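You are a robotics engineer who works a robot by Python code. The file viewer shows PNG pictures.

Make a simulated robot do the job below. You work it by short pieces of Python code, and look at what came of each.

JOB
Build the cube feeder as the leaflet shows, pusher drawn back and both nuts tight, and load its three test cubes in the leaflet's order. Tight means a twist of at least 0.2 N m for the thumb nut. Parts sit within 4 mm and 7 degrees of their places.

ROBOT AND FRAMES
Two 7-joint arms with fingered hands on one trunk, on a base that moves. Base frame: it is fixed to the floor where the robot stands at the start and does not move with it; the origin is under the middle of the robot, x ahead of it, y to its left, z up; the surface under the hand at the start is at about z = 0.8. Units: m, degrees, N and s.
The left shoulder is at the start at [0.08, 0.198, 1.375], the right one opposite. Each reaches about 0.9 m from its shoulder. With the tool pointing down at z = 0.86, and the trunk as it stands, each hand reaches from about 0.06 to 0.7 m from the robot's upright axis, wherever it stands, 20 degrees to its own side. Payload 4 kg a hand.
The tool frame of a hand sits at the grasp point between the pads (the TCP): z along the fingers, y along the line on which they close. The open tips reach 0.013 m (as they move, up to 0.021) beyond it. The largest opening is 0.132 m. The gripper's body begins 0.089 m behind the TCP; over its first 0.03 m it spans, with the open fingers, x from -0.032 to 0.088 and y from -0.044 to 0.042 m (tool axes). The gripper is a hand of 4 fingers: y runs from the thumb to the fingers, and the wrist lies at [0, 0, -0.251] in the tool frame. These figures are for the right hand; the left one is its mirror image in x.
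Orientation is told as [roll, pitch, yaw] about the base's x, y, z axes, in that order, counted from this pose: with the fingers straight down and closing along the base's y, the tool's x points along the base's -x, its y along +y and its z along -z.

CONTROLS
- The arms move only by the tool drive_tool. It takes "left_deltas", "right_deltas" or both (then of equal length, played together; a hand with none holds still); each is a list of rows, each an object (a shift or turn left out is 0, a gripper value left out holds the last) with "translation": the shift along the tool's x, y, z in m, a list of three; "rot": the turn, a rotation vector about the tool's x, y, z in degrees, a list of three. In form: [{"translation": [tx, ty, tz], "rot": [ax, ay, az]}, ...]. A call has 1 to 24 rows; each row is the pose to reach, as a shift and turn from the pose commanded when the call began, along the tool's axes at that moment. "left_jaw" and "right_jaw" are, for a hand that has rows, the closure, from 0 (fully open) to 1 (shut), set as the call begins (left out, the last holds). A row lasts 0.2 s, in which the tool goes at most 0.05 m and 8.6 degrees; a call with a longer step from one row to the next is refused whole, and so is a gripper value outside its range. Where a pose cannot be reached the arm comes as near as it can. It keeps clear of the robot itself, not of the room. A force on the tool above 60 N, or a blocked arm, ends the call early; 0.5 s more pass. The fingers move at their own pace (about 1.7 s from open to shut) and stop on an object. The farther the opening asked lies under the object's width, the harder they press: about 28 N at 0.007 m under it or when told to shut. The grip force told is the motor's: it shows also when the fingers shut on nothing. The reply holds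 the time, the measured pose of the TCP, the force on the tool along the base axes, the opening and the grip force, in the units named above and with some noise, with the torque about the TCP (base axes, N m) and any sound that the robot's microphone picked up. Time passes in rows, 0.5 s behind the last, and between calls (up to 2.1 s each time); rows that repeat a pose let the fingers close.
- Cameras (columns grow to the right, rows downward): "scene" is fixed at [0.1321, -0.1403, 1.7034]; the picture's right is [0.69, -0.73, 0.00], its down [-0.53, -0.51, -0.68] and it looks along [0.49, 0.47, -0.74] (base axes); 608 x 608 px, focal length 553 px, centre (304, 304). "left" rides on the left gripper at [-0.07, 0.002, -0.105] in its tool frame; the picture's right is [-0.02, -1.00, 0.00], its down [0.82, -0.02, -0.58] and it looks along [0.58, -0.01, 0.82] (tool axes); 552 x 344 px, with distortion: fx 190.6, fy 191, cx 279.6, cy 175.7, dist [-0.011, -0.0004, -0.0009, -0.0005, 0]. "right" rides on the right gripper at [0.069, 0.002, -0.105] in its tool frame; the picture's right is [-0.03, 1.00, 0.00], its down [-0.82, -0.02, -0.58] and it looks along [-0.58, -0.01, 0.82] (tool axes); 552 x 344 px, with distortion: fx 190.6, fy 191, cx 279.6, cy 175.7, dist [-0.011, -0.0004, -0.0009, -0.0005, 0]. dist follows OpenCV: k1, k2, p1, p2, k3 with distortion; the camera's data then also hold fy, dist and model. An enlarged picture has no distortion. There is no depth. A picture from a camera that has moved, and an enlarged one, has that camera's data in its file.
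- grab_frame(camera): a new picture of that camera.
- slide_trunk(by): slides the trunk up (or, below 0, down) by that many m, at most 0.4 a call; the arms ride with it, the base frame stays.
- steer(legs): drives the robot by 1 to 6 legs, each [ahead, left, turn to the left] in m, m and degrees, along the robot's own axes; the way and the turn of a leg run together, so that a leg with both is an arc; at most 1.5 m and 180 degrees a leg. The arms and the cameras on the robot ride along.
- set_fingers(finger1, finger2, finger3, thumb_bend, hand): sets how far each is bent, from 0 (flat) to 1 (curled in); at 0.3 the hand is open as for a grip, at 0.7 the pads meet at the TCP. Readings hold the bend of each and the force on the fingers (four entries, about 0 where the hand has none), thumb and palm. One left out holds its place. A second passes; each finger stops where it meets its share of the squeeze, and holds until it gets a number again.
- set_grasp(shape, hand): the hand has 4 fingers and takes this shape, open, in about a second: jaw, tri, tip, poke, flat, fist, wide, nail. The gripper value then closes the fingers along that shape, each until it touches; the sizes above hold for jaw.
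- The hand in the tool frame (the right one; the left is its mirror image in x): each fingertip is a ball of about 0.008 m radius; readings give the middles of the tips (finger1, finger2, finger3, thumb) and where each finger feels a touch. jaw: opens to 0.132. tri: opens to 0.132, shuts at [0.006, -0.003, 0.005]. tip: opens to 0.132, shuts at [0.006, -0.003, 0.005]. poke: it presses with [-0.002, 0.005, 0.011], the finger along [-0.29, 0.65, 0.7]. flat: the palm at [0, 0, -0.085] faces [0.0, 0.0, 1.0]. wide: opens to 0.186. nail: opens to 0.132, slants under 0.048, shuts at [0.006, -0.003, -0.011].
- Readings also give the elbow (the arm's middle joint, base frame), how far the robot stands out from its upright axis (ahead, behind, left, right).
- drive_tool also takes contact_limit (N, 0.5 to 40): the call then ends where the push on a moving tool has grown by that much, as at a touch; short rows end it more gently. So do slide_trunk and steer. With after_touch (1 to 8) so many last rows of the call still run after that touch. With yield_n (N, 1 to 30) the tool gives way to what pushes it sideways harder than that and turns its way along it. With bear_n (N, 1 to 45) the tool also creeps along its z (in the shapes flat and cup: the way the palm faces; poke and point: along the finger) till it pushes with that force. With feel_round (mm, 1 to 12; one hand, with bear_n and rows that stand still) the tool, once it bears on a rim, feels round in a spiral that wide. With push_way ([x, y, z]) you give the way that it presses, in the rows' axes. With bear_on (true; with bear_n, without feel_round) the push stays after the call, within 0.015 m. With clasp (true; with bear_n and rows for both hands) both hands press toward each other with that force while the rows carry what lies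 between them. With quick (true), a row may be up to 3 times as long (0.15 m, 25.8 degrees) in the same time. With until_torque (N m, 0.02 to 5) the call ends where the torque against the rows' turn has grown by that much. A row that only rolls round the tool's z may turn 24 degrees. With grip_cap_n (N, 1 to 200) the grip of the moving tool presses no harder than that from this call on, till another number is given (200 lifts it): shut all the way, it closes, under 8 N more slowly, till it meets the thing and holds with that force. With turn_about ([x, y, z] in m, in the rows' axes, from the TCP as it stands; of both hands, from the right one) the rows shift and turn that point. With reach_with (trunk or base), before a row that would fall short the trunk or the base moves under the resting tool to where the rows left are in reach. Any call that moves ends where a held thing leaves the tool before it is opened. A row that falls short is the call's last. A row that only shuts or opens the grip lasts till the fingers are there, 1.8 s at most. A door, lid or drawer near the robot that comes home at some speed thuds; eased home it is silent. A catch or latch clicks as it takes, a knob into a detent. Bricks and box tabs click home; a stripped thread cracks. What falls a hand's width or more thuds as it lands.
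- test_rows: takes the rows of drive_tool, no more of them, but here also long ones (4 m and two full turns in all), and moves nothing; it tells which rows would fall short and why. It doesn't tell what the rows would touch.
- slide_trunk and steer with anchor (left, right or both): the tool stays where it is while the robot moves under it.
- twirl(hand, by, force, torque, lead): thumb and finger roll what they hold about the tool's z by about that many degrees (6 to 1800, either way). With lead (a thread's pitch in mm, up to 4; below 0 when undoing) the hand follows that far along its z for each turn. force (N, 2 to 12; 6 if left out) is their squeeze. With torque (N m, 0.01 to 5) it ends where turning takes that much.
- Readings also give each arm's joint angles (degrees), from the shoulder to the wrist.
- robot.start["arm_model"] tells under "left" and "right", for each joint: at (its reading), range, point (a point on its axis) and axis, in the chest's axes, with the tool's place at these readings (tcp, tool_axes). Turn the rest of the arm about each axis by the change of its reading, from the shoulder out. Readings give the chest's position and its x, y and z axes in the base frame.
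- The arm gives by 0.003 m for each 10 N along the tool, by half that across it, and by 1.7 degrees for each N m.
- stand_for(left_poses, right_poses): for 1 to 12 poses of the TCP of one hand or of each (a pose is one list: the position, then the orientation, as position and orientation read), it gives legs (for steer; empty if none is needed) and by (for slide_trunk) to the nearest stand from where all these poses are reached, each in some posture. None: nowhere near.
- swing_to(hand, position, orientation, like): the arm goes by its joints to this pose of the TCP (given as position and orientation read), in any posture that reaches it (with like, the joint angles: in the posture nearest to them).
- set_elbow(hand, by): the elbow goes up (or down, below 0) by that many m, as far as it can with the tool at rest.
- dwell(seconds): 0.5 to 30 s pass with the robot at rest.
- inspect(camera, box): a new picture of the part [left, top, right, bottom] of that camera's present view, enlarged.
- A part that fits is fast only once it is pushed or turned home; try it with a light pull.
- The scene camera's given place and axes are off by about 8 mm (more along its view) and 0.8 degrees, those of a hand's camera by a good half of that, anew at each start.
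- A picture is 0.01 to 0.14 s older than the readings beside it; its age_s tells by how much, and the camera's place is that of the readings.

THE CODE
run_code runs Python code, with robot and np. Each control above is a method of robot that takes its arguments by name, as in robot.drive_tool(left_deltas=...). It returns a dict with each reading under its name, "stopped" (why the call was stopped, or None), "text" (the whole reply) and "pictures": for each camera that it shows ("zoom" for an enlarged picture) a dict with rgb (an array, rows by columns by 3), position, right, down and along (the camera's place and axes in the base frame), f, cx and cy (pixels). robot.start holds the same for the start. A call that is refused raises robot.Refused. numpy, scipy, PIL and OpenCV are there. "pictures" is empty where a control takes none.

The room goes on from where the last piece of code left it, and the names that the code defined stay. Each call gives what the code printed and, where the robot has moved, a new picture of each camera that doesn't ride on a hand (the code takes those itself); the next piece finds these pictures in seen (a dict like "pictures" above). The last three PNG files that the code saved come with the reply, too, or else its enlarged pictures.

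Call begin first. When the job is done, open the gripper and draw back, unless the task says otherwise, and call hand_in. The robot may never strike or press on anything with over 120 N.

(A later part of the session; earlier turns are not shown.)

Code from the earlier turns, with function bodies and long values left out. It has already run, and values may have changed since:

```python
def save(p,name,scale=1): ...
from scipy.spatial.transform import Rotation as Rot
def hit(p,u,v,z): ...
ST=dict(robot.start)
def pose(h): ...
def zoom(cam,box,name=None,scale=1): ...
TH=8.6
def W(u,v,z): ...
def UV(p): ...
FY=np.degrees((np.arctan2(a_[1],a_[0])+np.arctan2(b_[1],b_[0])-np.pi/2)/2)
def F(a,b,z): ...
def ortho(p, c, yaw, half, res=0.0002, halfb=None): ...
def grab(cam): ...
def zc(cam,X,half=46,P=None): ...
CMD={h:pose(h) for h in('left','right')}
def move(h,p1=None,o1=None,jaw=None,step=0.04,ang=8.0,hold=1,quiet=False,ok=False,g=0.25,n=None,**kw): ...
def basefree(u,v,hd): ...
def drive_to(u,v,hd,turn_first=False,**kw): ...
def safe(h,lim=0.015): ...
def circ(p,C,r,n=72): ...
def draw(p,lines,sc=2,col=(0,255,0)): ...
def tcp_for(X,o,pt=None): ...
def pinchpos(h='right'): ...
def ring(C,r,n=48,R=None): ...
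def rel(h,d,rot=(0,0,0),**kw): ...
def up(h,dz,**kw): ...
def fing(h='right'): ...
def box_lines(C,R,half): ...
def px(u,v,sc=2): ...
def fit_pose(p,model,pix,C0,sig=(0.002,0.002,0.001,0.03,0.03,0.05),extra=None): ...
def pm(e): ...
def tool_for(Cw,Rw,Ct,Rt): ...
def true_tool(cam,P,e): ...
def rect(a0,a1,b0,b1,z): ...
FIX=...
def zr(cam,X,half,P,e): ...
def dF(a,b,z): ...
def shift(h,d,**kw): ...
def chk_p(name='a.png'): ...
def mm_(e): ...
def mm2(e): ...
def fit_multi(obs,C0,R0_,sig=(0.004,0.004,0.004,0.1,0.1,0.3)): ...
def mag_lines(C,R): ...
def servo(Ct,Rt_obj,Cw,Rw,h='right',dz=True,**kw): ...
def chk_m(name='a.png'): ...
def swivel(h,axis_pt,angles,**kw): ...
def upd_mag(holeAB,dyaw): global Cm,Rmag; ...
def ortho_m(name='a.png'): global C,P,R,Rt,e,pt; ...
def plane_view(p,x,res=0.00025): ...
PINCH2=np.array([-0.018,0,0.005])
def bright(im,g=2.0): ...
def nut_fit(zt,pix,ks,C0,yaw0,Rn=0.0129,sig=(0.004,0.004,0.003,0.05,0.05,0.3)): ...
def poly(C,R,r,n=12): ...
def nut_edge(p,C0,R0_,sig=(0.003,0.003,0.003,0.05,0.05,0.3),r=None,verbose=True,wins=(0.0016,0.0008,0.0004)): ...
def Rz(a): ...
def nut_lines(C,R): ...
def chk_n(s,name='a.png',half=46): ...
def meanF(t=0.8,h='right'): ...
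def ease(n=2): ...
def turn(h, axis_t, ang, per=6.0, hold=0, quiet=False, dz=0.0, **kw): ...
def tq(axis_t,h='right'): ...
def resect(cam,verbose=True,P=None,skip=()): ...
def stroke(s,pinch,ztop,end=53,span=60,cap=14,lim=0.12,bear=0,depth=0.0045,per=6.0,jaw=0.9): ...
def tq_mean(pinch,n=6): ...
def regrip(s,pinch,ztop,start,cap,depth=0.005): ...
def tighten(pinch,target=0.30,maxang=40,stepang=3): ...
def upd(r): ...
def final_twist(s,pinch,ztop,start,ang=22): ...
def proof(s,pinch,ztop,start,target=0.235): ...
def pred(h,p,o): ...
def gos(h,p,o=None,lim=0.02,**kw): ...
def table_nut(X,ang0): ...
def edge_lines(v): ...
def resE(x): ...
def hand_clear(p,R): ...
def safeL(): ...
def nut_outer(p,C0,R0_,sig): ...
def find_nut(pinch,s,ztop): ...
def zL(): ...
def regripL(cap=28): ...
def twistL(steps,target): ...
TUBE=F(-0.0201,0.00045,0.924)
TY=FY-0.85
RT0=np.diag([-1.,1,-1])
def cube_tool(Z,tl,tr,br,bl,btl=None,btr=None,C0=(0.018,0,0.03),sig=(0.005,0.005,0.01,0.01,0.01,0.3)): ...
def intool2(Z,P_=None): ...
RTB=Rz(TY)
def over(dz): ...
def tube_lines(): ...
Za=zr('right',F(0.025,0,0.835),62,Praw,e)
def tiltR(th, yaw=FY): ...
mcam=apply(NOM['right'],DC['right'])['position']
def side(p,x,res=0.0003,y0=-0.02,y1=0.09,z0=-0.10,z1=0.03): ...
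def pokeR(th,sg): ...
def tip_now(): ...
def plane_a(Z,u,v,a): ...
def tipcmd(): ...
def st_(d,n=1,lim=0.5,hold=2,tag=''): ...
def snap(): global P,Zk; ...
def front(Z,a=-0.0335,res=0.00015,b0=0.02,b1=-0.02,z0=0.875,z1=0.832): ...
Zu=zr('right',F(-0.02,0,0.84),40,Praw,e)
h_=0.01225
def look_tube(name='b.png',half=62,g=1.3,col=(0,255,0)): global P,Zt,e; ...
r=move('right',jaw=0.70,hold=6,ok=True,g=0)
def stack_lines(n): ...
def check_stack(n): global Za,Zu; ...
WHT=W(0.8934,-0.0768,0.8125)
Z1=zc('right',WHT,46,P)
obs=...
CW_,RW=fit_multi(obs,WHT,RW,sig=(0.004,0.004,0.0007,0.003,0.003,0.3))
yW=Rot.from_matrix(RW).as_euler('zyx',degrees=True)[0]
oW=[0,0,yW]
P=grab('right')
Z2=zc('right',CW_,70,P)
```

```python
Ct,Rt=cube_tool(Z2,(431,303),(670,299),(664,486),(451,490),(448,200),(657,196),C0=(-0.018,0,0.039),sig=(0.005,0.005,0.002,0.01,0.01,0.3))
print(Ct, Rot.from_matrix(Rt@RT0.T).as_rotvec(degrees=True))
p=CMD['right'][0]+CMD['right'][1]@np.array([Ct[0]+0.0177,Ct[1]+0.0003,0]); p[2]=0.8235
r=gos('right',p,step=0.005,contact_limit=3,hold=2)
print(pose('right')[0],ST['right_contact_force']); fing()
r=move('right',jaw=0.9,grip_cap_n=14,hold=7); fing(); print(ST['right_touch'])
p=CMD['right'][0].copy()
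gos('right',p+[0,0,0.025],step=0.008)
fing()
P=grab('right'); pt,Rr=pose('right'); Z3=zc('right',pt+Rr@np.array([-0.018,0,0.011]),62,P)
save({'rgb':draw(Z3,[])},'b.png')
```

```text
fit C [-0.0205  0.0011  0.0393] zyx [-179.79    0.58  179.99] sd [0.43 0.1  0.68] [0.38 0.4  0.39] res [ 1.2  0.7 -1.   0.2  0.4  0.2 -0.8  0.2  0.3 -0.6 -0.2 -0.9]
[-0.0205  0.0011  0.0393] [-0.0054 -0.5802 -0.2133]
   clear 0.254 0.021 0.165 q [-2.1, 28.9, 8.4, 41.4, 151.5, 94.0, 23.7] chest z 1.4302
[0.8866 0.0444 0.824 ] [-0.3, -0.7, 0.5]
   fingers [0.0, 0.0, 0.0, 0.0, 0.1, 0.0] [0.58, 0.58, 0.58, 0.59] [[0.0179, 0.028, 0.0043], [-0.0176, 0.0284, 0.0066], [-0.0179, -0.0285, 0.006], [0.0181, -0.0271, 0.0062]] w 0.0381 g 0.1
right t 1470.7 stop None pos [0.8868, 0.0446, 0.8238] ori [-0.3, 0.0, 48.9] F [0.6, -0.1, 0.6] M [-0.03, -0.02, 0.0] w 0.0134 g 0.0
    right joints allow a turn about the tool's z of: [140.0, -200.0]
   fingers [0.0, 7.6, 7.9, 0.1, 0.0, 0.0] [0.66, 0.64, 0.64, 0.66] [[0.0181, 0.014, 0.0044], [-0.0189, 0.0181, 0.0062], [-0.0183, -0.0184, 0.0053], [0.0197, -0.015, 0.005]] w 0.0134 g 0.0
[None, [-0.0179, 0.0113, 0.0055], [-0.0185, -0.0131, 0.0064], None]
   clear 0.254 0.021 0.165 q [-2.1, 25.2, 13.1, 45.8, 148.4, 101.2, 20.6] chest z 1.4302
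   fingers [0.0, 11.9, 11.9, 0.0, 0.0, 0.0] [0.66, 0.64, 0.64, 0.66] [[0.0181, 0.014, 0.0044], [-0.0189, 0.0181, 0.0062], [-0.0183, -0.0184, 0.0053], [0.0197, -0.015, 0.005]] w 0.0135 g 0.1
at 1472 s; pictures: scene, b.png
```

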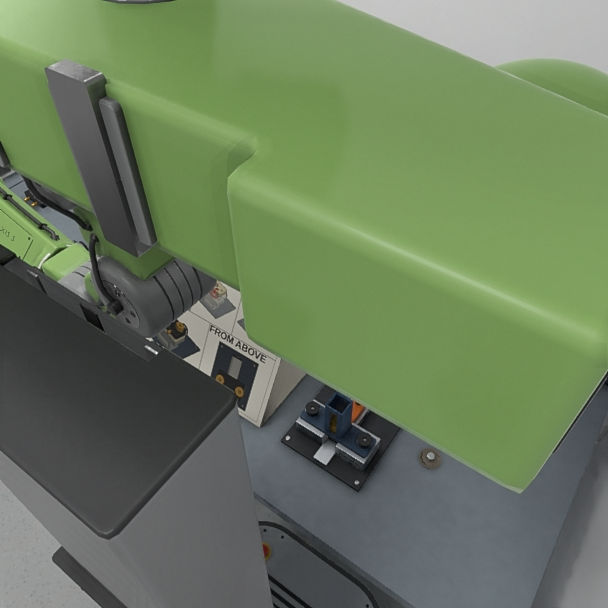

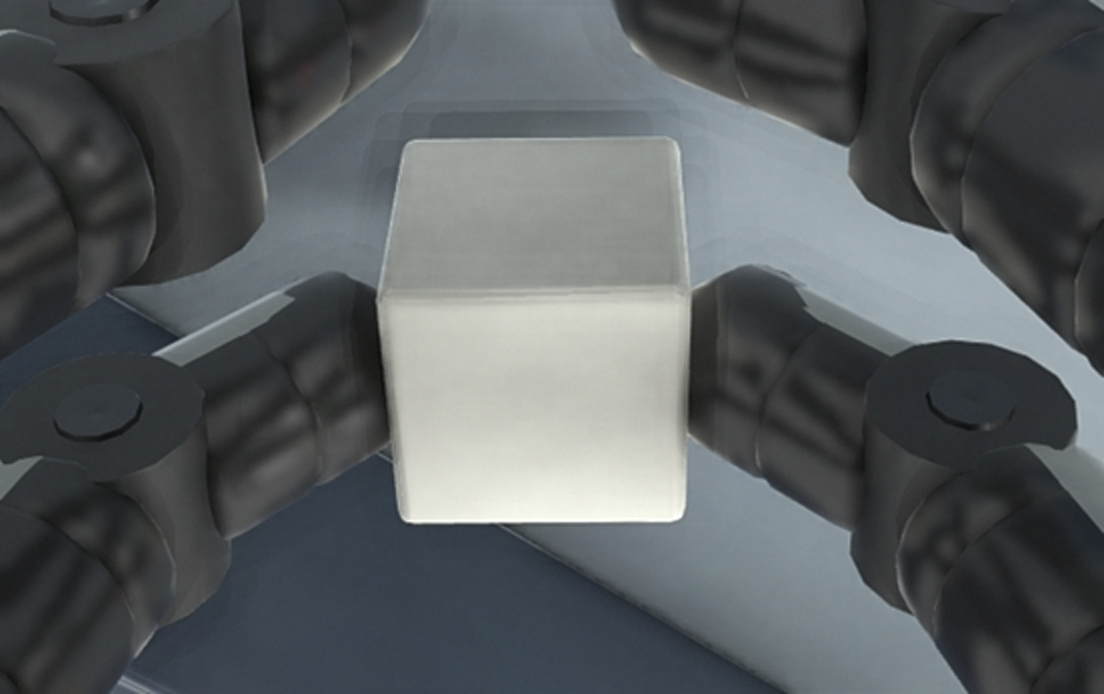

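```python
Ct,Rt=cube_tool(Z3,(376,293),(692,290),(685,522),(399,523),(403,138),(680,136),C0=(-0.018,0,0.012),sig=(0.005,0.005,0.003,0.05,0.05,0.3))
print(Ct, Rot.from_matrix(Rt@RT0.T).as_rotvec(degrees=True))
gos('right',CMD['right'][0]+W(-0.015,0,0.05),step=0.015)
gos('right',W(0.80,-0.05,0.98),[0,0,TH+30],step=0.025)
gos('right',W(0.68,0.03,1.0),[0,0,TY],step=0.03)
fing()
drive_to(0.185,0.102,0); safe('right'); fing(); print(UV(pose('right')[0]))
p,R=tool_for(TUBE+[0,0,h_+0.05],RTB,Ct,Rt); gos('right',p,R,step=0.02)
p,R=tool_for(TUBE+[0,0,h_+0.025],RTB,Ct,Rt); gos('right',p,R,step=0.01,contact_limit=4,hold=2)
servo(Ct,Rt,TUBE+[0,0,h_+0.012],RTB,contact_limit=3)
look_tube(col=(255,0,0),g=1.0); fing()
```

```text
fit C [-0.0173 -0.0006  0.0116] zyx [179.59   0.96 179.7 ] sd [0.33 0.08 0.44] [0.38 0.41 0.34] res [ 0.6 -0.3 -0.5  0.  -0.6  0.7  0.5  1.   1.1 -0.7 -1.2 -0.8]
[-0.0173 -0.0006  0.0116] [-0.3056 -0.9626  0.4102]
   clear 0.256 0.035 0.165 q [-2.1, 16.4, 23.2, 55.0, 141.2, 115.9, 13.3] chest z 1.4302
   clear 0.24 0.103 0.165 q [-7.6, -2.9, 43.3, 70.3, 123.5, 143.5, 11.3] chest z 1.4294
   clear 0.123 0.225 0.139 q [-24.2, -22.9, 49.8, 90.8, 108.2, 161.7, 43.3] chest z 1.4294
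   fingers [0.0, 21.3, 21.3, 0.0, 0.0, 0.0] [0.66, 0.64, 0.64, 0.66] [[0.0181, 0.014, 0.0044], [-0.018, 0.0177, 0.0059], [-0.0181, -0.0172, 0.0062], [0.0197, -0.015, 0.005]] w 0.0134 g 0.0
stand [0.184 0.102 0.1   1.429] stop None []
   clear 0.115 0.339 0.151 q [-24.1, -22.9, 49.8, 90.7, 108.2, 161.7, 43.2] chest z 1.4288
   fingers [0.1, 21.2, 21.3, 0.1, 0.0, 0.0] [0.66, 0.64, 0.64, 0.66] [[0.0181, 0.014, 0.0044], [-0.018, 0.0177, 0.0059], [-0.0181, -0.0172, 0.0062], [0.0197, -0.015, 0.005]] w 0.0134 g 0.1
[0.5655 0.0421 0.9998]
   clear 0.087 0.371 0.139 q [-33.7, -24.1, 50.1, 91.4, 105.3, 165.0, 49.4] chest z 1.4302
   clear 0.08 0.369 0.146 q [-33.6, -19.0, 38.7, 96.1, 110.9, 159.1, 54.7] chest z 1.4302
   resect [0, 1] mm [-0.06 -0.51 -1.26] deg [-0.03  0.01 -0.02] cost 2.2
   obj [-0.0188 -0.0014  0.9613] [ 179.83   -0.16 -172.35] err mm [ -1.5   1.6 -13.1]
   resect [0, 1, 2] mm [-0.34 -0.36 -1.57] deg [-0.03  0.06 -0.03] cost 3.3
obj [-0.019   0.0012  0.9476] [-179.58    0.05 -172.02] tube [-0.0201  0.0004  0.924 ] 7.76058498654856
   fingers [0.0, 21.4, 21.3, 0.1, 0.0, 0.0] [0.66, 0.64, 0.64, 0.66] [[0.0181, 0.014, 0.0044], [-0.018, 0.0177, 0.0059], [-0.0181, -0.0172, 0.0062], [0.0197, -0.015, 0.005]] w 0.0134 g 0.0
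at 1485 s; pictures: scene, b.png
```

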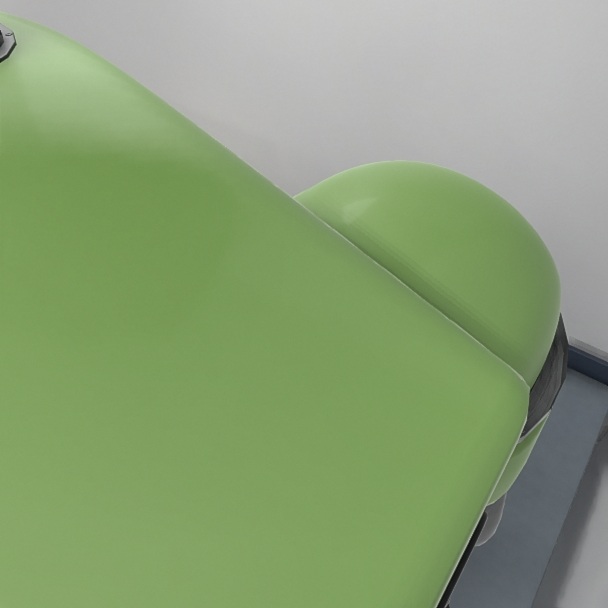

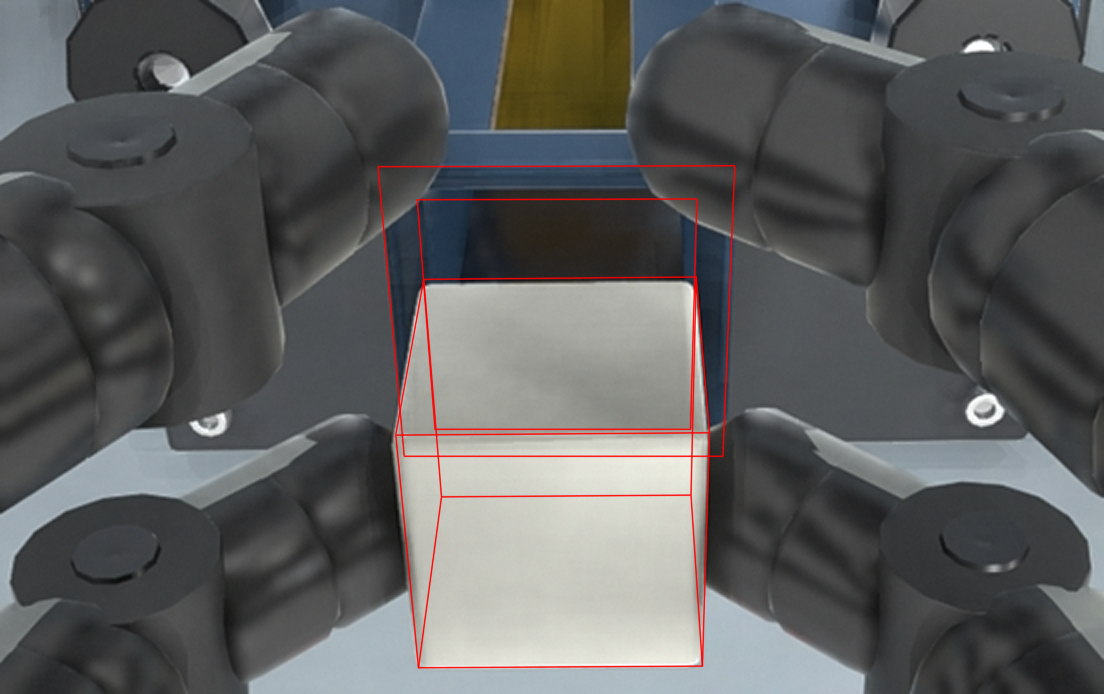

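```python
Ct,Rt=cube_tool(Zt,(392,435),(710,433),(702,666),(417,666),(422,282),(696,281),C0=(-0.0173,0,0.0116),sig=(0.003,0.003,0.001,0.05,0.05,0.3))
print(Ct, Rot.from_matrix(Rt@RT0.T).as_rotvec(degrees=True))
servo(Ct,Rt,TUBE+[0,0,h_+0.005],RTB,contact_limit=3)
servo(Ct,Rt,TUBE+[0,0,h_+0.001],RTB,contact_limit=2)
look_tube(col=(255,0,0),g=1.2); fing()
```

```text
fit C [-0.0176 -0.0007  0.0117] zyx [179.59   1.39 179.59] sd [0.31 0.08 0.41] [0.38 0.41 0.34] res [ 1.3 -0.2 -1.1 -0.1 -0.5  0.6  0.1  1.2  0.7 -0.5 -0.4 -1.1]
[-0.0176 -0.0007  0.0117] [-0.4119 -1.3929  0.4185]
   resect [0, 1, 2] mm [-0.44 -0.39 -1.64] deg [-0.02  0.05 -0.05] cost 3.8
   obj [-0.0189  0.0011  0.9475] [-179.7     0.5  -172.04] err mm [-1.  -0.8 -6.1]
   resect [0, 1, 2, 3] mm [ 0.18 -0.32  0.3 ] deg [-0.01  0.01 -0.04] cost 0.5
   obj [-0.0202  0.001   0.9415] [ 179.94    0.17 -172.09] err mm [ 0.2 -0.5 -4.2]
   resect [0, 1, 2] mm [ 0.92  0.12 -0.05] deg [-0.06  0.04  0.06] cost 3.2
obj [-0.0197  0.0004  0.9374] [-179.98    0.23 -172.06] tube [-0.0201  0.0004  0.924 ] 7.76058498654856
   fingers [0.0, 21.4, 21.5, 0.1, 0.0, 0.0] [0.66, 0.64, 0.64, 0.66] [[0.0181, 0.014, 0.0044], [-0.018, 0.0177, 0.0059], [-0.0181, -0.0172, 0.0062], [0.0197, -0.015, 0.005]] w 0.0134 g 0.0
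at 1487 s; pictures: scene, b.png
```

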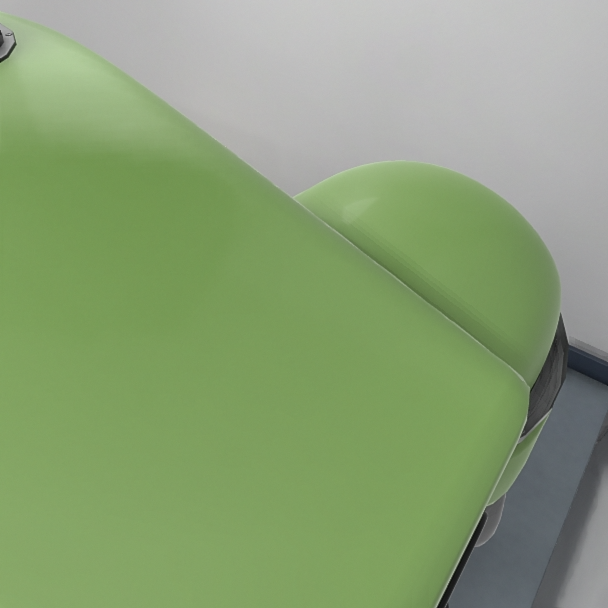

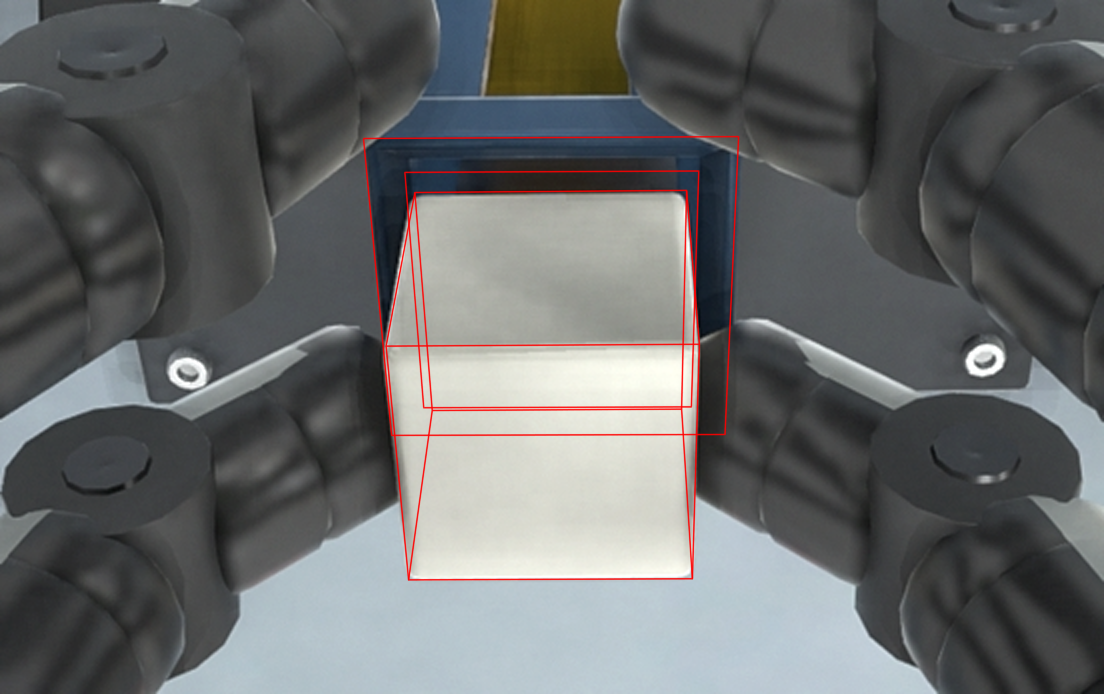

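```python
r=move('right',CMD['right'][0]+dF(-0.0005,0.0001,-0.008),step=0.002,hold=3,contact_limit=2,ok=True,g=0)
look_tube(col=(255,0,0),g=1.2); fing(); print(ST['right_mean force'])
```

```text
right t 1488.9 stop None pos [0.5103, 0.1653, 0.9417] ori [-0.3, 1.2, 8.3] F [-0.3, 0.3, -0.2] M [0.0, -0.02, 0.01] w 0.0134 g 0.0
    right joints allow a turn about the tool's z of: [110.0, -250.0]
   resect [0, 1, 2] mm [ 0.29 -1.36 -0.07] deg [-0.05 -0.07 -0.05] cost 6.2
obj [-0.0204  0.0003  0.9293] [ 179.81    0.28 -172.13] tube [-0.0201  0.0004  0.924 ] 7.76058498654856
   fingers [0.0, 21.9, 21.6, 0.0, 0.0, 0.1] [0.66, 0.64, 0.64, 0.66] [[0.0181, 0.014, 0.0044], [-0.018, 0.0177, 0.0059], [-0.0181, -0.0172, 0.0062], [0.0197, -0.015, 0.005]] w 0.0134 g 0.0
[-0.05, 0.13, 0.34]
at 1489 s; pictures: scene, b.png
```

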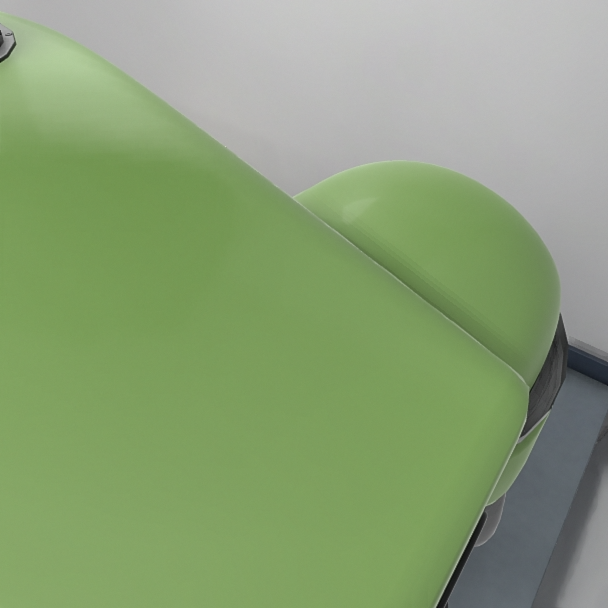

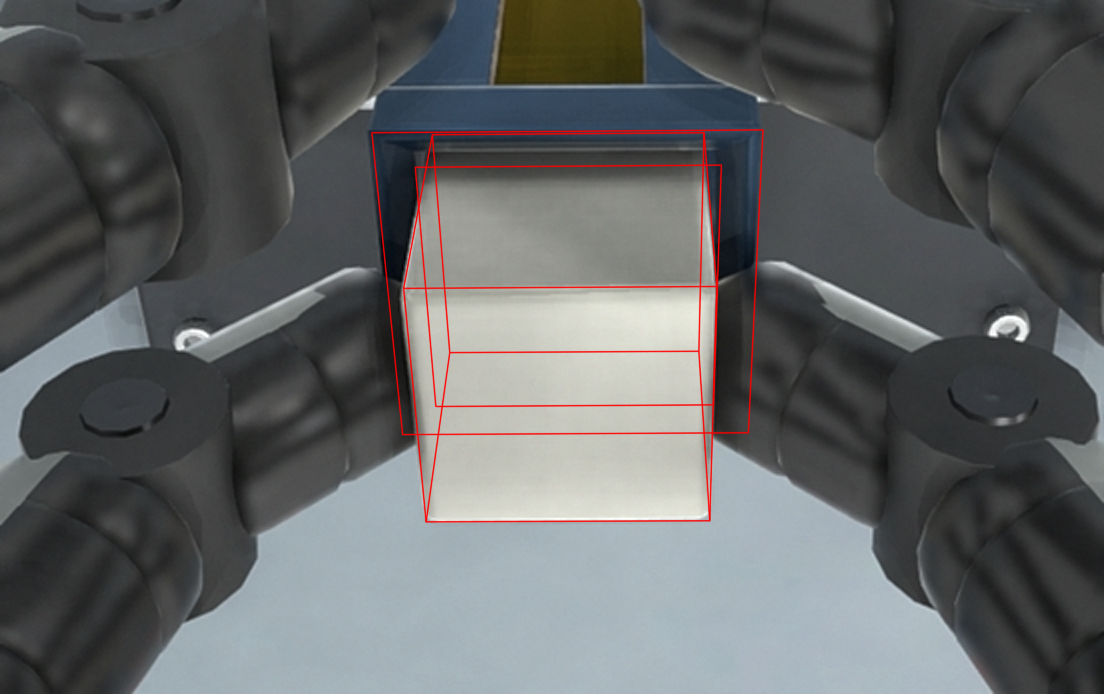

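```python
r=move('right',jaw=0.68,hold=7,ok=True,g=0); print([l for l in r['text'].split('\n') if 'sound' in l or 'heard' in l]); fing()
move('right',CMD['right'][0]+[0,0,0.025],step=0.008,quiet=True,contact_limit=4)
check_stack(3)
```

```text
right t 1491.3 stop None pos [0.5103, 0.1653, 0.9417] ori [-0.3, 1.2, 8.3] F [-0.3, 0.6, 0.0] M [0.01, -0.01, 0.01] w 0.0411 g 0.2
    right joints allow a turn about the tool's z of: [110.0, -250.0]
[]
   fingers [0.0, 0.0, 0.1, 0.1, 0.0, 0.0] [0.57, 0.58, 0.58, 0.58] [[0.0183, 0.0296, 0.0049], [-0.0176, 0.0284, 0.0047], [-0.0189, -0.0291, 0.0047], [0.0174, -0.0286, 0.0056]] w 0.0411 g 0.2
   clear 0.067 0.284 0.174 q [-26.5, -1.9, 28.5, 86.5, 119.1, 149.1, 55.3] chest z 1.4302
   resect [2, 3] mm [ 0.76 -0.25  0.82] deg [-0.   -0.06 -0.05] cost 1.9
   clear 0.11 0.436 0.128 q [-41.7, -25.6, 32.3, 109.3, 112.5, 156.7, 64.0] chest z 1.4302
   clear 0.121 0.471 0.125 q [-46.9, -24.9, 19.3, 116.3, 123.2, 143.8, 80.3] chest z 1.4302
   resect [0, 1, 2, 3] mm [-0.49  0.53 -0.3 ] deg [-0.04  0.02  0.05] cost 1.7
at 1499 s; pictures: scene, a.png, b.png
```

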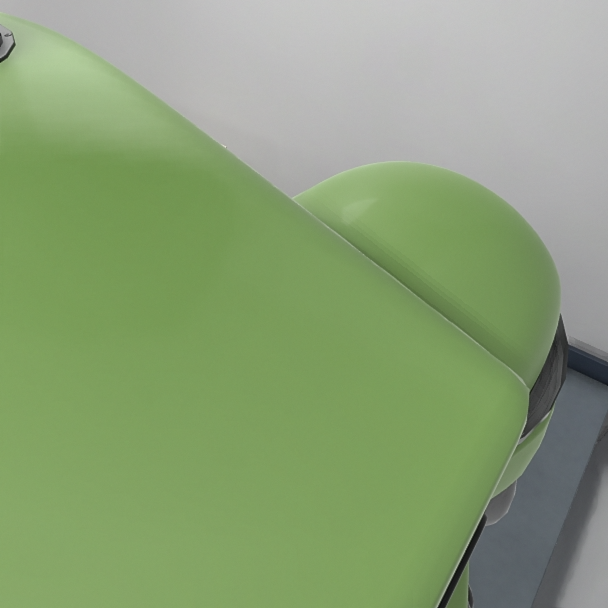

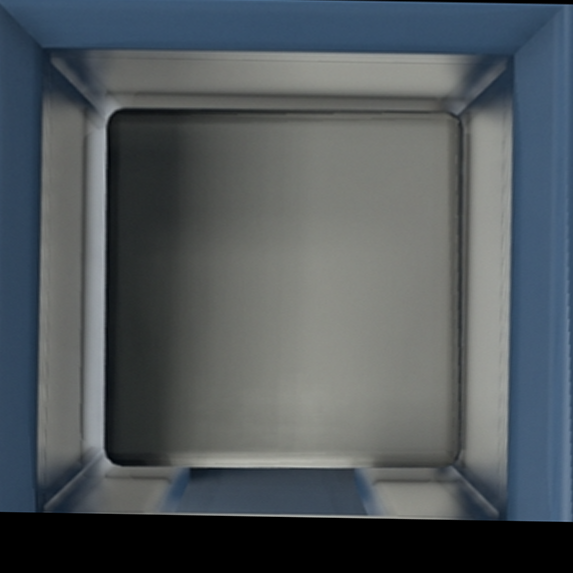

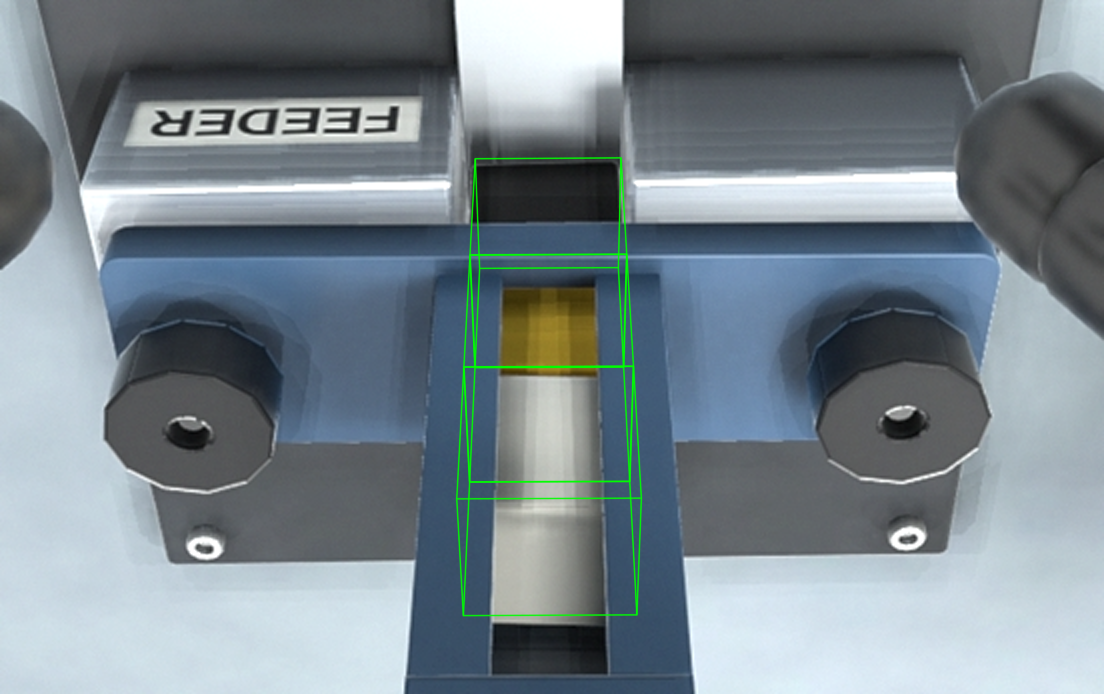

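```python
gos('right',F(-0.12,0,0.985),[0,0,FY],step=0.02)
gos('right',F(0.11,0,0.975),[0,0,FY],step=0.03,hold=3)
e,Praw=resect('right'); Zp=zr('right',F(0.03,0,0.835),60,Praw,e)
save({'rgb':draw(Zp,FIX)},'a.png')
gos('right',F(0.02,0,0.99),[0,0,FY],step=0.03,jaw=0.3)
drive_to(0.02,0.102,0)
R=tiltR(60); p=F(-0.252,0,0.838)-R@mcam
gos('right',p+[0,0,0.11],R,step=0.03)
gos('right',p+[0,0,0.04],R,step=0.02,contact_limit=5)
gos('right',p,R,step=0.01,contact_limit=4,hold=3)
P=grab('right'); Zf=zc('right',F(-0.033,0,0.856),80,P)
save({'rgb':bright(draw(Zf,[]),1.3)[::-1,::-1].copy()},'b.png')
Zf2=zc('right',F(-0.033,0,0.835),32,P)
im=draw(Zf2,[])[::-1,::-1]; save({'rgb':(255*(im/255.)**0.7).astype(np.uint8)},'c.png')
```

```text
clear 0.132 0.456 0.114 q [-44.5, -32.3, 40.9, 109.4, 105.6, 164.2, 60.4] chest z 1.4302
   clear 0.071 0.227 0.177 q [-23.5, 9.8, 24.8, 77.4, 120.8, 146.8, 54.6] chest z 1.4302
   resect [2, 3] mm [1.1  0.03 0.76] deg [ 0.   -0.07 -0.01] cost 2.3
   clear 0.066 0.317 0.162 q [-29.3, -10.2, 38.6, 88.9, 108.9, 160.5, 48.6] chest z 1.4302
stand [0.019 0.103 0.2   1.429] stop None []
   clear 0.141 0.493 0.105 q [-53.6, -23.1, 3.5, 112.6, 107.4, 71.6, 137.2] chest z 1.4276
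   clear 0.117 0.493 0.115 q [-53.5, -18.4, -1.8, 100.6, 103.5, 63.0, 152.3] chest z 1.4276
   clear 0.104 0.494 0.125 q [-53.9, -14.7, -4.6, 92.6, 99.7, 59.3, 161.6] chest z 1.4276
at 1516 s; pictures: scene, a.png, b.png, c.png
```

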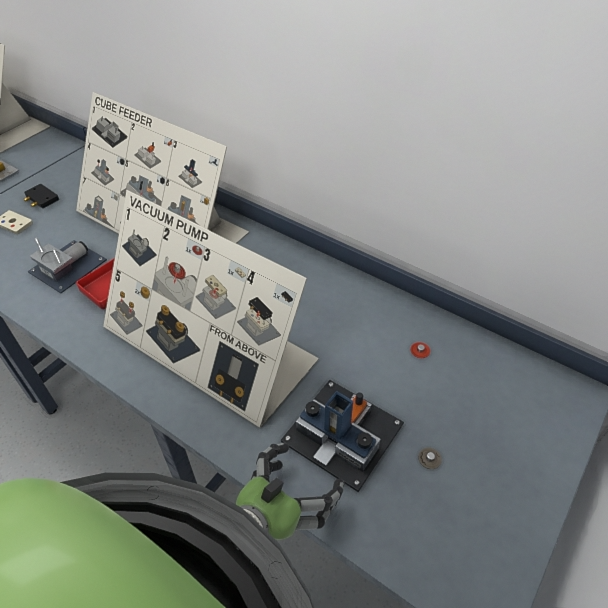

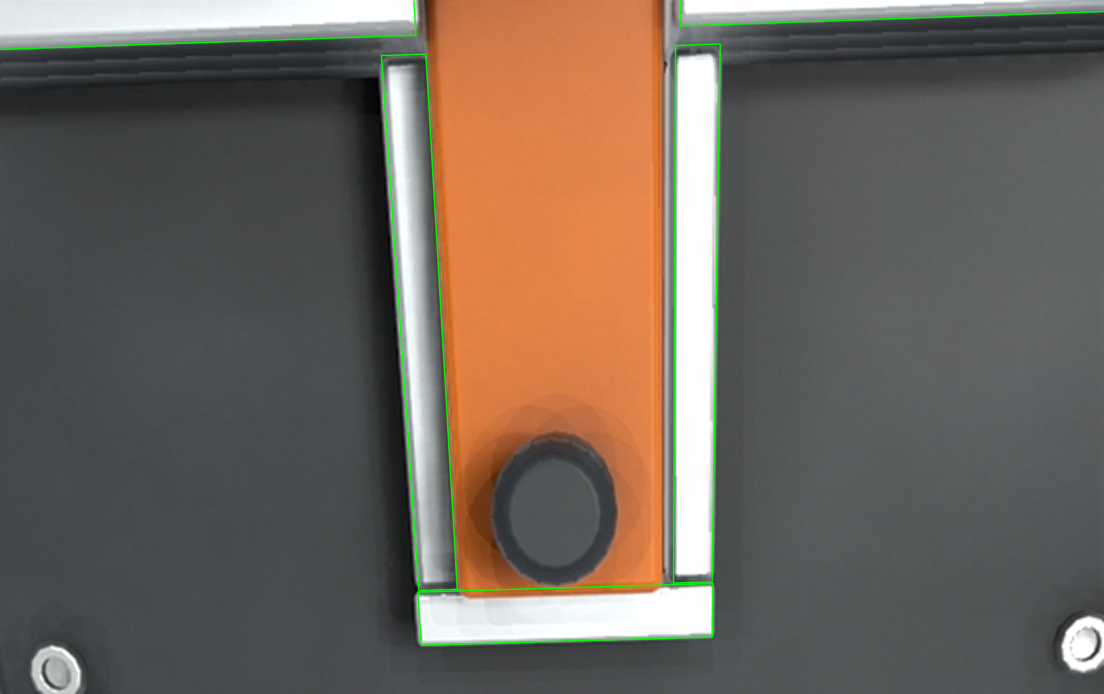

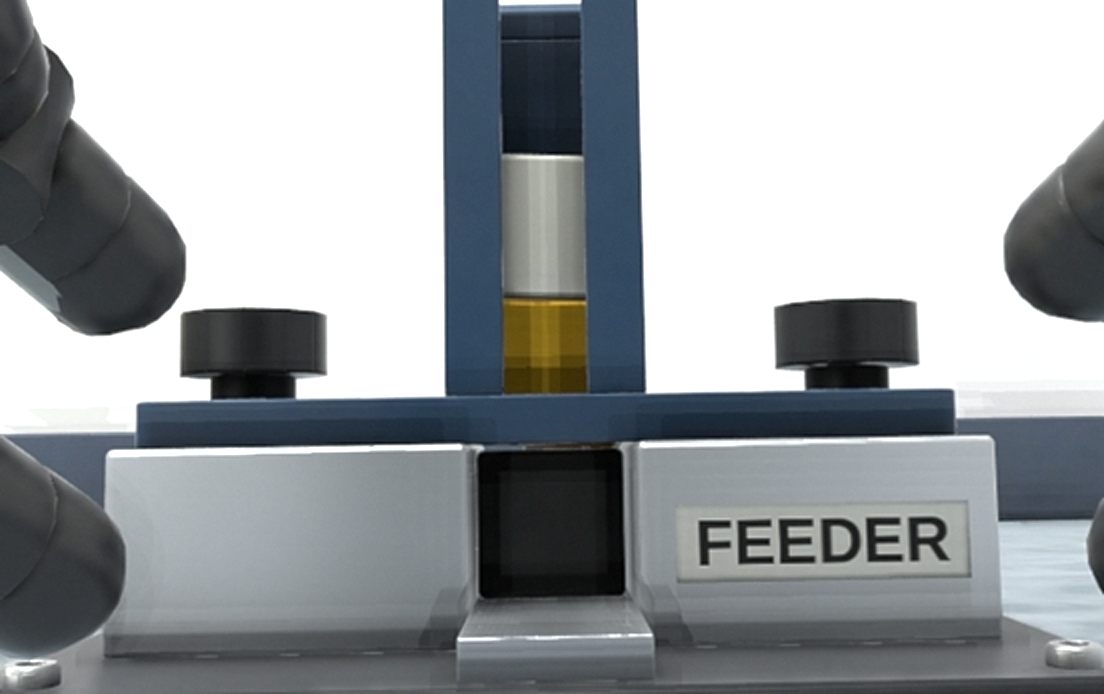

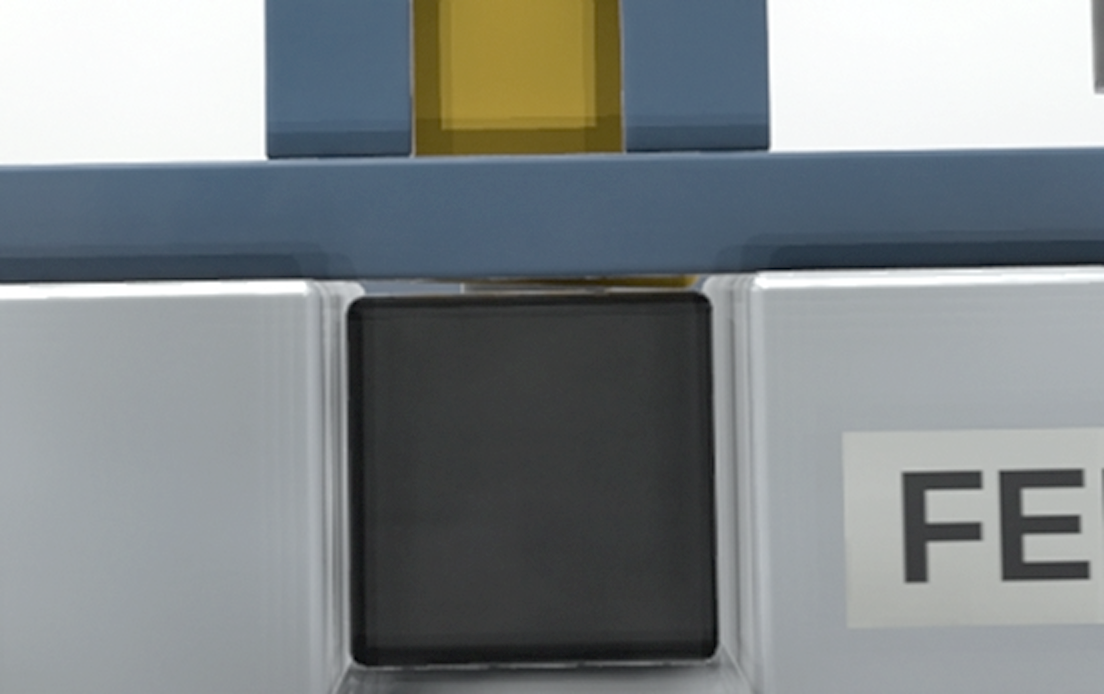

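```python
gos('right',CMD['right'][0]+[0,0,0.05],step=0.015)
gos('right',CMD['right'][0]+dF(-0.03,0,0.08),step=0.03)
gos('right',W(0.36,-0.05,1.02),[0,0,TH],step=0.03,jaw=0.0,hold=6)
r=upd(robot.dwell(seconds=3)); fing(); print(UV(pose('right')[0]),UV(pose('left')[0]),ST['left_width'])
z1=zoom('scene',[280,375,410,505]); z2=zoom('scene',[70,85,235,250])
save(z1,'a.png',1.5); save(z2,'b.png',1.5)
```

```text
clear 0.119 0.493 0.113 q [-53.7, -19.5, -0.3, 102.2, 104.3, 64.4, 149.9] chest z 1.4276
   clear 0.168 0.522 0.086 q [-60.2, -27.3, 6.1, 116.7, 103.1, 80.0, 136.3] chest z 1.4276
   clear 0.292 0.546 0.156 q [-10.2, -42.6, 62.3, 98.6, 106.2, 163.4, 26.4] chest z 1.4276
   fingers [0.0, 0.1, 0.0, 0.1, 0.0, 0.1] [0.3, 0.3, 0.3, 0.3] [[0.0176, 0.0742, 0.0044], [-0.0177, 0.0741, 0.0045], [-0.0183, -0.0735, 0.0062], [0.0188, -0.0739, 0.0063]] w 0.1316 g 0.1
[ 0.3579 -0.0498  1.0199] [0.116  0.6797 0.9388] 0.132
at 1525 s; pictures: scene, a.png, b.png
```

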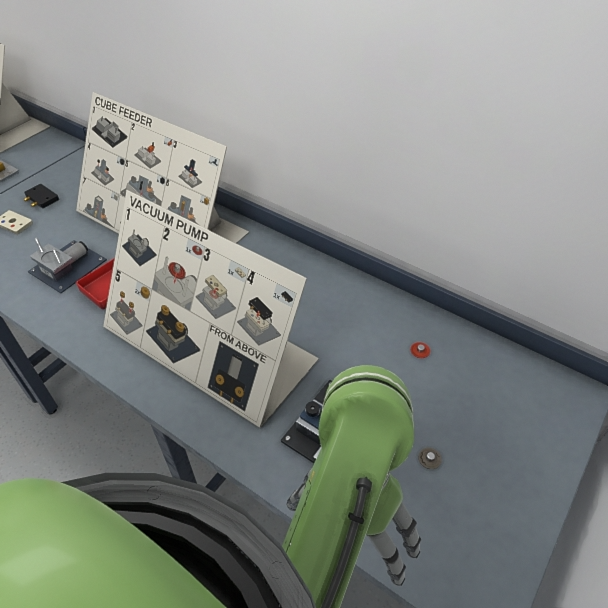

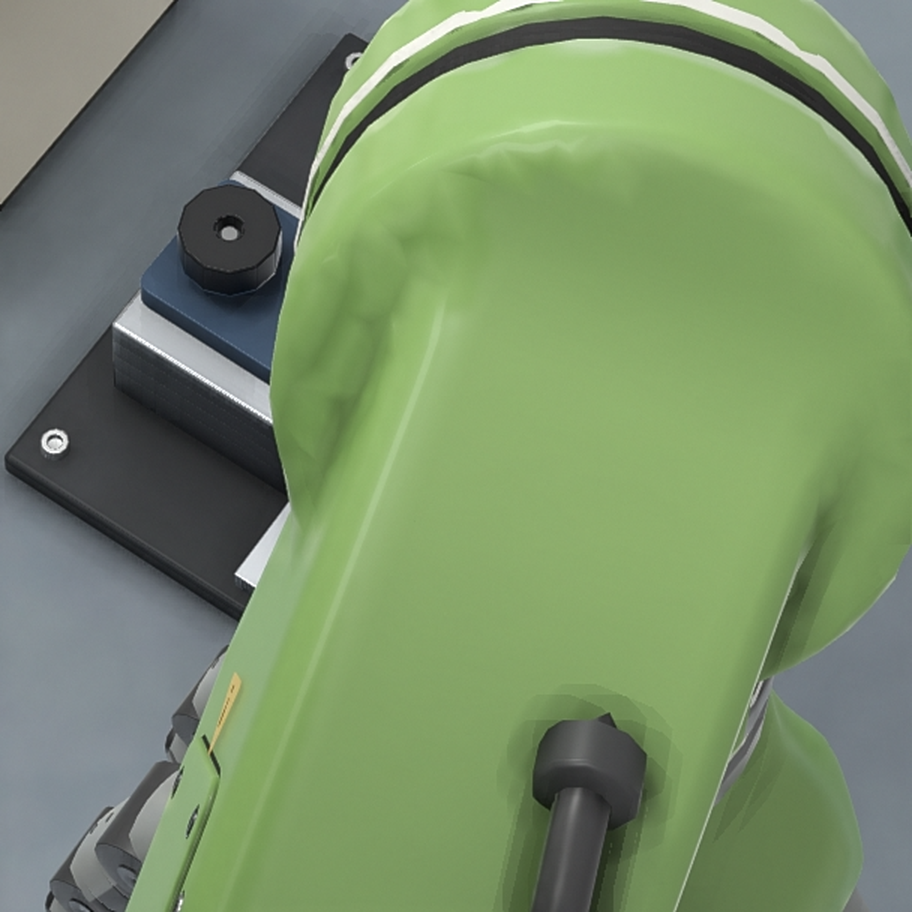

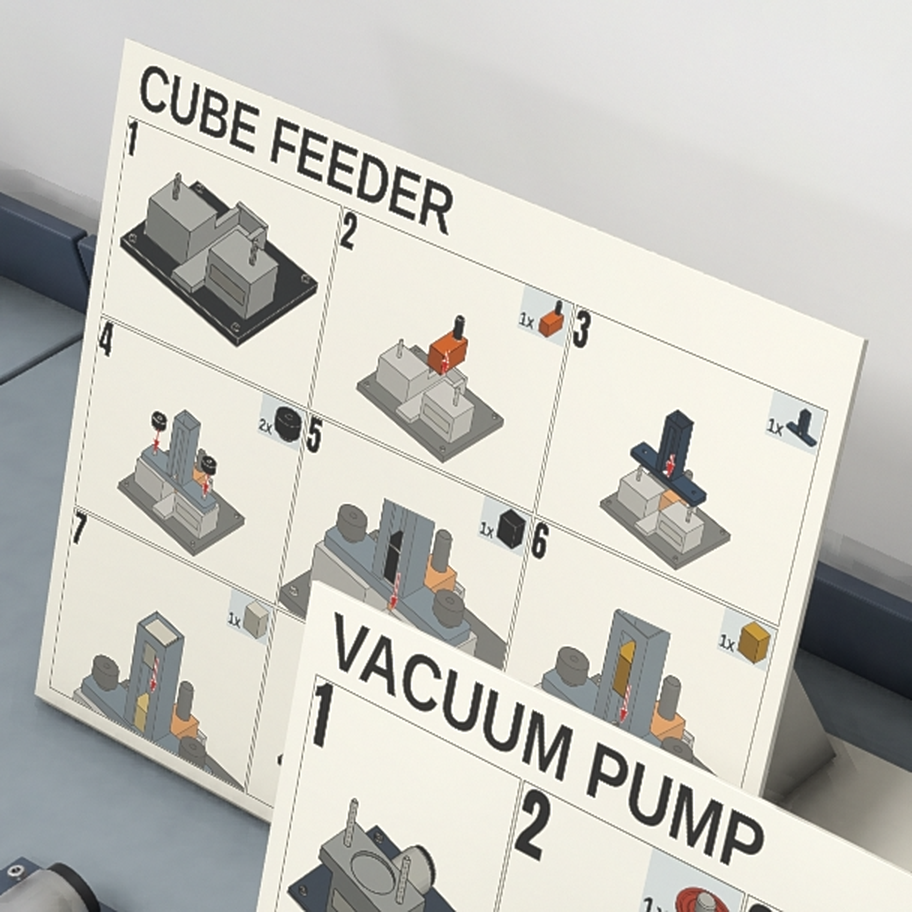

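```python
gos('right',W(0.25,-0.13,1.0),[0,0,TH],step=0.03,hold=2,contact_limit=8)
r=upd(robot.dwell(seconds=2)); print(UV(pose('right')[0]),ST['right_contact_force'])
z1=zoom('scene',[280,375,410,505]); save(z1,'a.png',1.5)
```

```text
NO: right hand would fall short: row 9, 10 (row 9: the arm would meet the robot's body; short by 0.015 m and 0.0 degrees; no clear posture reaches the last pose from here; it does with the base -0.071 m ahead and 0.071 to the left; it does with the tool turned by [-15.0, -2.0, 0.0] degrees about the base axes; with reach_with the robot looks for a place from which the rows are in reach)
right fingertips at the last pose, as now bent (base frame): [[0.238, -0.021, 0.995], [0.274, -0.016, 0.995], [0.296, -0.162, 0.994], [0.259, -0.168, 0.994]]
Traceback (most recent call last):
  File "code153", line 2, in <module>
    gos('right',W(0.25,-0.13,1.0),[0,0,TH],step=0.03,hold=2,contact_limit=8)
    ~~~^^^^^^^^^^^^^^^^^^^^^^^^^^^^^^^^^^^^^^^^^^^^^^^^^^^^^^^^^^^^^^^^^^^^^
  File "code76", line 8, in gos
    kw.setdefault('quiet',True); r=go(h,p,o,**kw); safe(h,0.012); return r
                                   ~~^^^^^^^^^^^^
  File "code20", line 43, in go
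    if not can(h,p1,o1): raise Halt('not in reach')
                         ^^^^^^^^^^^^^^^^^^^^^^^^^^
Halt: not in reach
at 1525 s; pictures: scene
```

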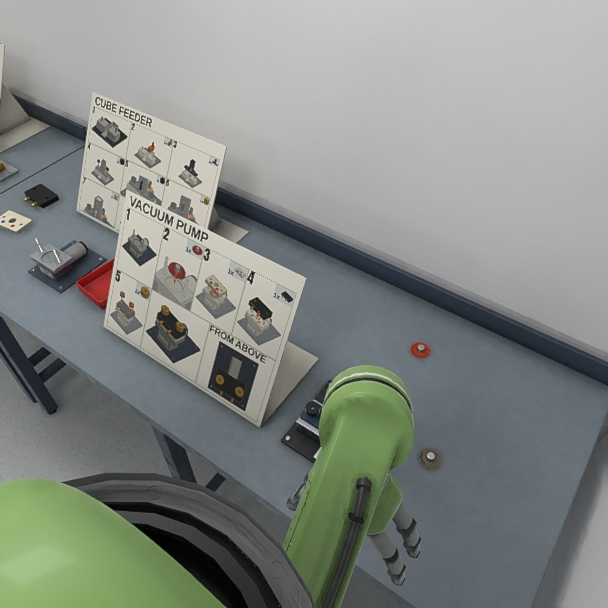

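```python
gos('right',W(0.30,-0.13,0.98),[0,0,TH],step=0.03,hold=2,contact_limit=8)
r=upd(robot.dwell(seconds=2)); print(UV(pose('right')[0]),ST['right_contact_force'])
z1=zoom('scene',[280,375,410,505]); save(z1,'a.png',1.5)
```

```text
NO: right hand would fall short: row 9 (row 9: the arm would meet the robot's body; short by 0.005 m and 0.0 degrees; another posture of the arm reaches the last pose; with reach_with the robot looks for a place from which the rows are in reach)
right fingertips at the last pose, as now bent (base frame): [[0.288, -0.014, 0.975], [0.323, -0.008, 0.975], [0.345, -0.155, 0.974], [0.309, -0.16, 0.974]]
Traceback (most recent call last):
  File "code154", line 2, in <module>
    gos('right',W(0.30,-0.13,0.98),[0,0,TH],step=0.03,hold=2,contact_limit=8)
    ~~~^^^^^^^^^^^^^^^^^^^^^^^^^^^^^^^^^^^^^^^^^^^^^^^^^^^^^^^^^^^^^^^^^^^^^^
  File "code76", line 8, in gos
    kw.setdefault('quiet',True); r=go(h,p,o,**kw); safe(h,0.012); return r
                                   ~~^^^^^^^^^^^^
  File "code20", line 43, in go
    if not can(h,p1,o1): raise Halt('not in reach')
                         ^^^^^^^^^^^^^^^^^^^^^^^^^^
Halt: not in reach
at 1525 s; pictures: scene
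```

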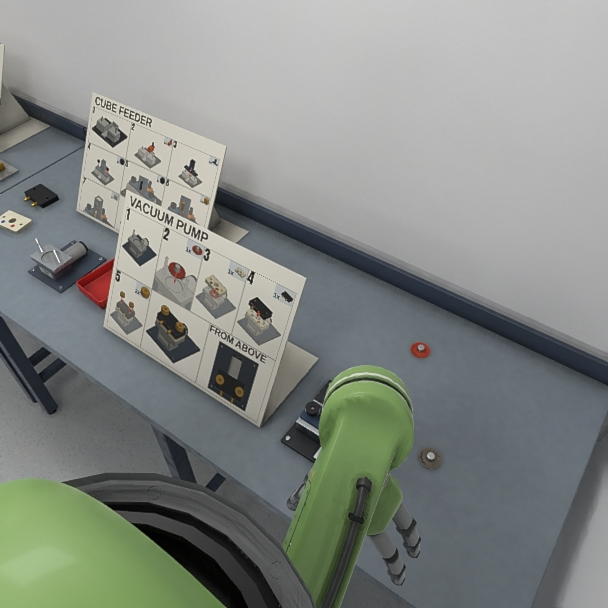

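```python
gos('right',W(0.37,-0.14,1.0),[0,0,TH],step=0.03,hold=2,contact_limit=8)
r=upd(robot.dwell(seconds=2)); print(UV(pose('right')[0]),ST['right_contact_force'])
z1=zoom('scene',[280,375,410,505]); save(z1,'a.png',1.5)
```

```text
NO: right hand would fall short: row 9 (row 9: the arm would meet the robot's body; short by 0.003 m and 0.0 degrees; another posture of the arm reaches the last pose; with reach_with the robot looks for a place from which the rows are in reach)
right fingertips at the last pose, as now bent (base frame): [[0.358, -0.013, 0.995], [0.394, -0.008, 0.995], [0.416, -0.154, 0.994], [0.379, -0.16, 0.994]]
Traceback (most recent call last):
  File "code155", line 2, in <module>
    gos('right',W(0.37,-0.14,1.0),[0,0,TH],step=0.03,hold=2,contact_limit=8)
    ~~~^^^^^^^^^^^^^^^^^^^^^^^^^^^^^^^^^^^^^^^^^^^^^^^^^^^^^^^^^^^^^^^^^^^^^
  File "code76", line 8, in gos
    kw.setdefault('quiet',True); r=go(h,p,o,**kw); safe(h,0.012); return r
                                   ~~^^^^^^^^^^^^
  File "code20", line 43, in go
    if not can(h,p1,o1): raise Halt('not in reach')
                         ^^^^^^^^^^^^^^^^^^^^^^^^^^
Halt: not in reach
at 1525 s; pictures: scene
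```

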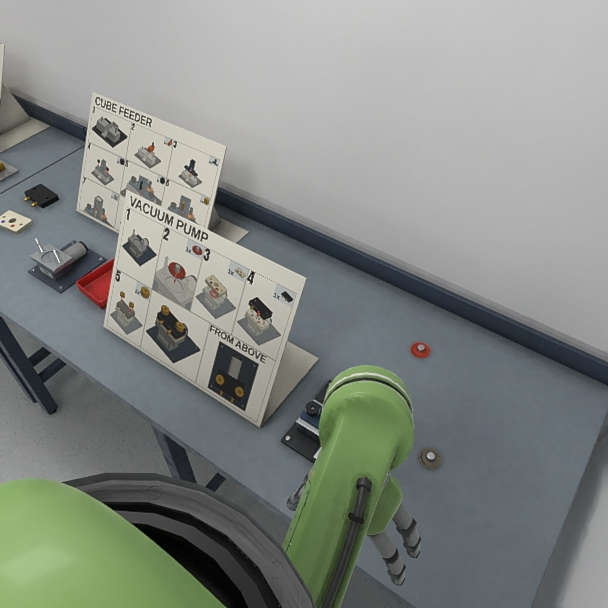

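```python
r=upd(robot.dwell(seconds=2))
P=grab('right'); Zl=zc('right',F(-0.01,0,0.855),70,P)
save({'rgb':bright(draw(Zl,[]),1.2)[::-1,::-1].copy()},'a.png')
print(ST['right_width'],ST['left_width'],ST['right_mean force'],ST['left_mean force'])
```

```text
0.1316 0.132 [0.17, 0.0, -0.04] [-0.15, 0.08, -0.12]
at 1527 s; pictures: scene, a.png
```

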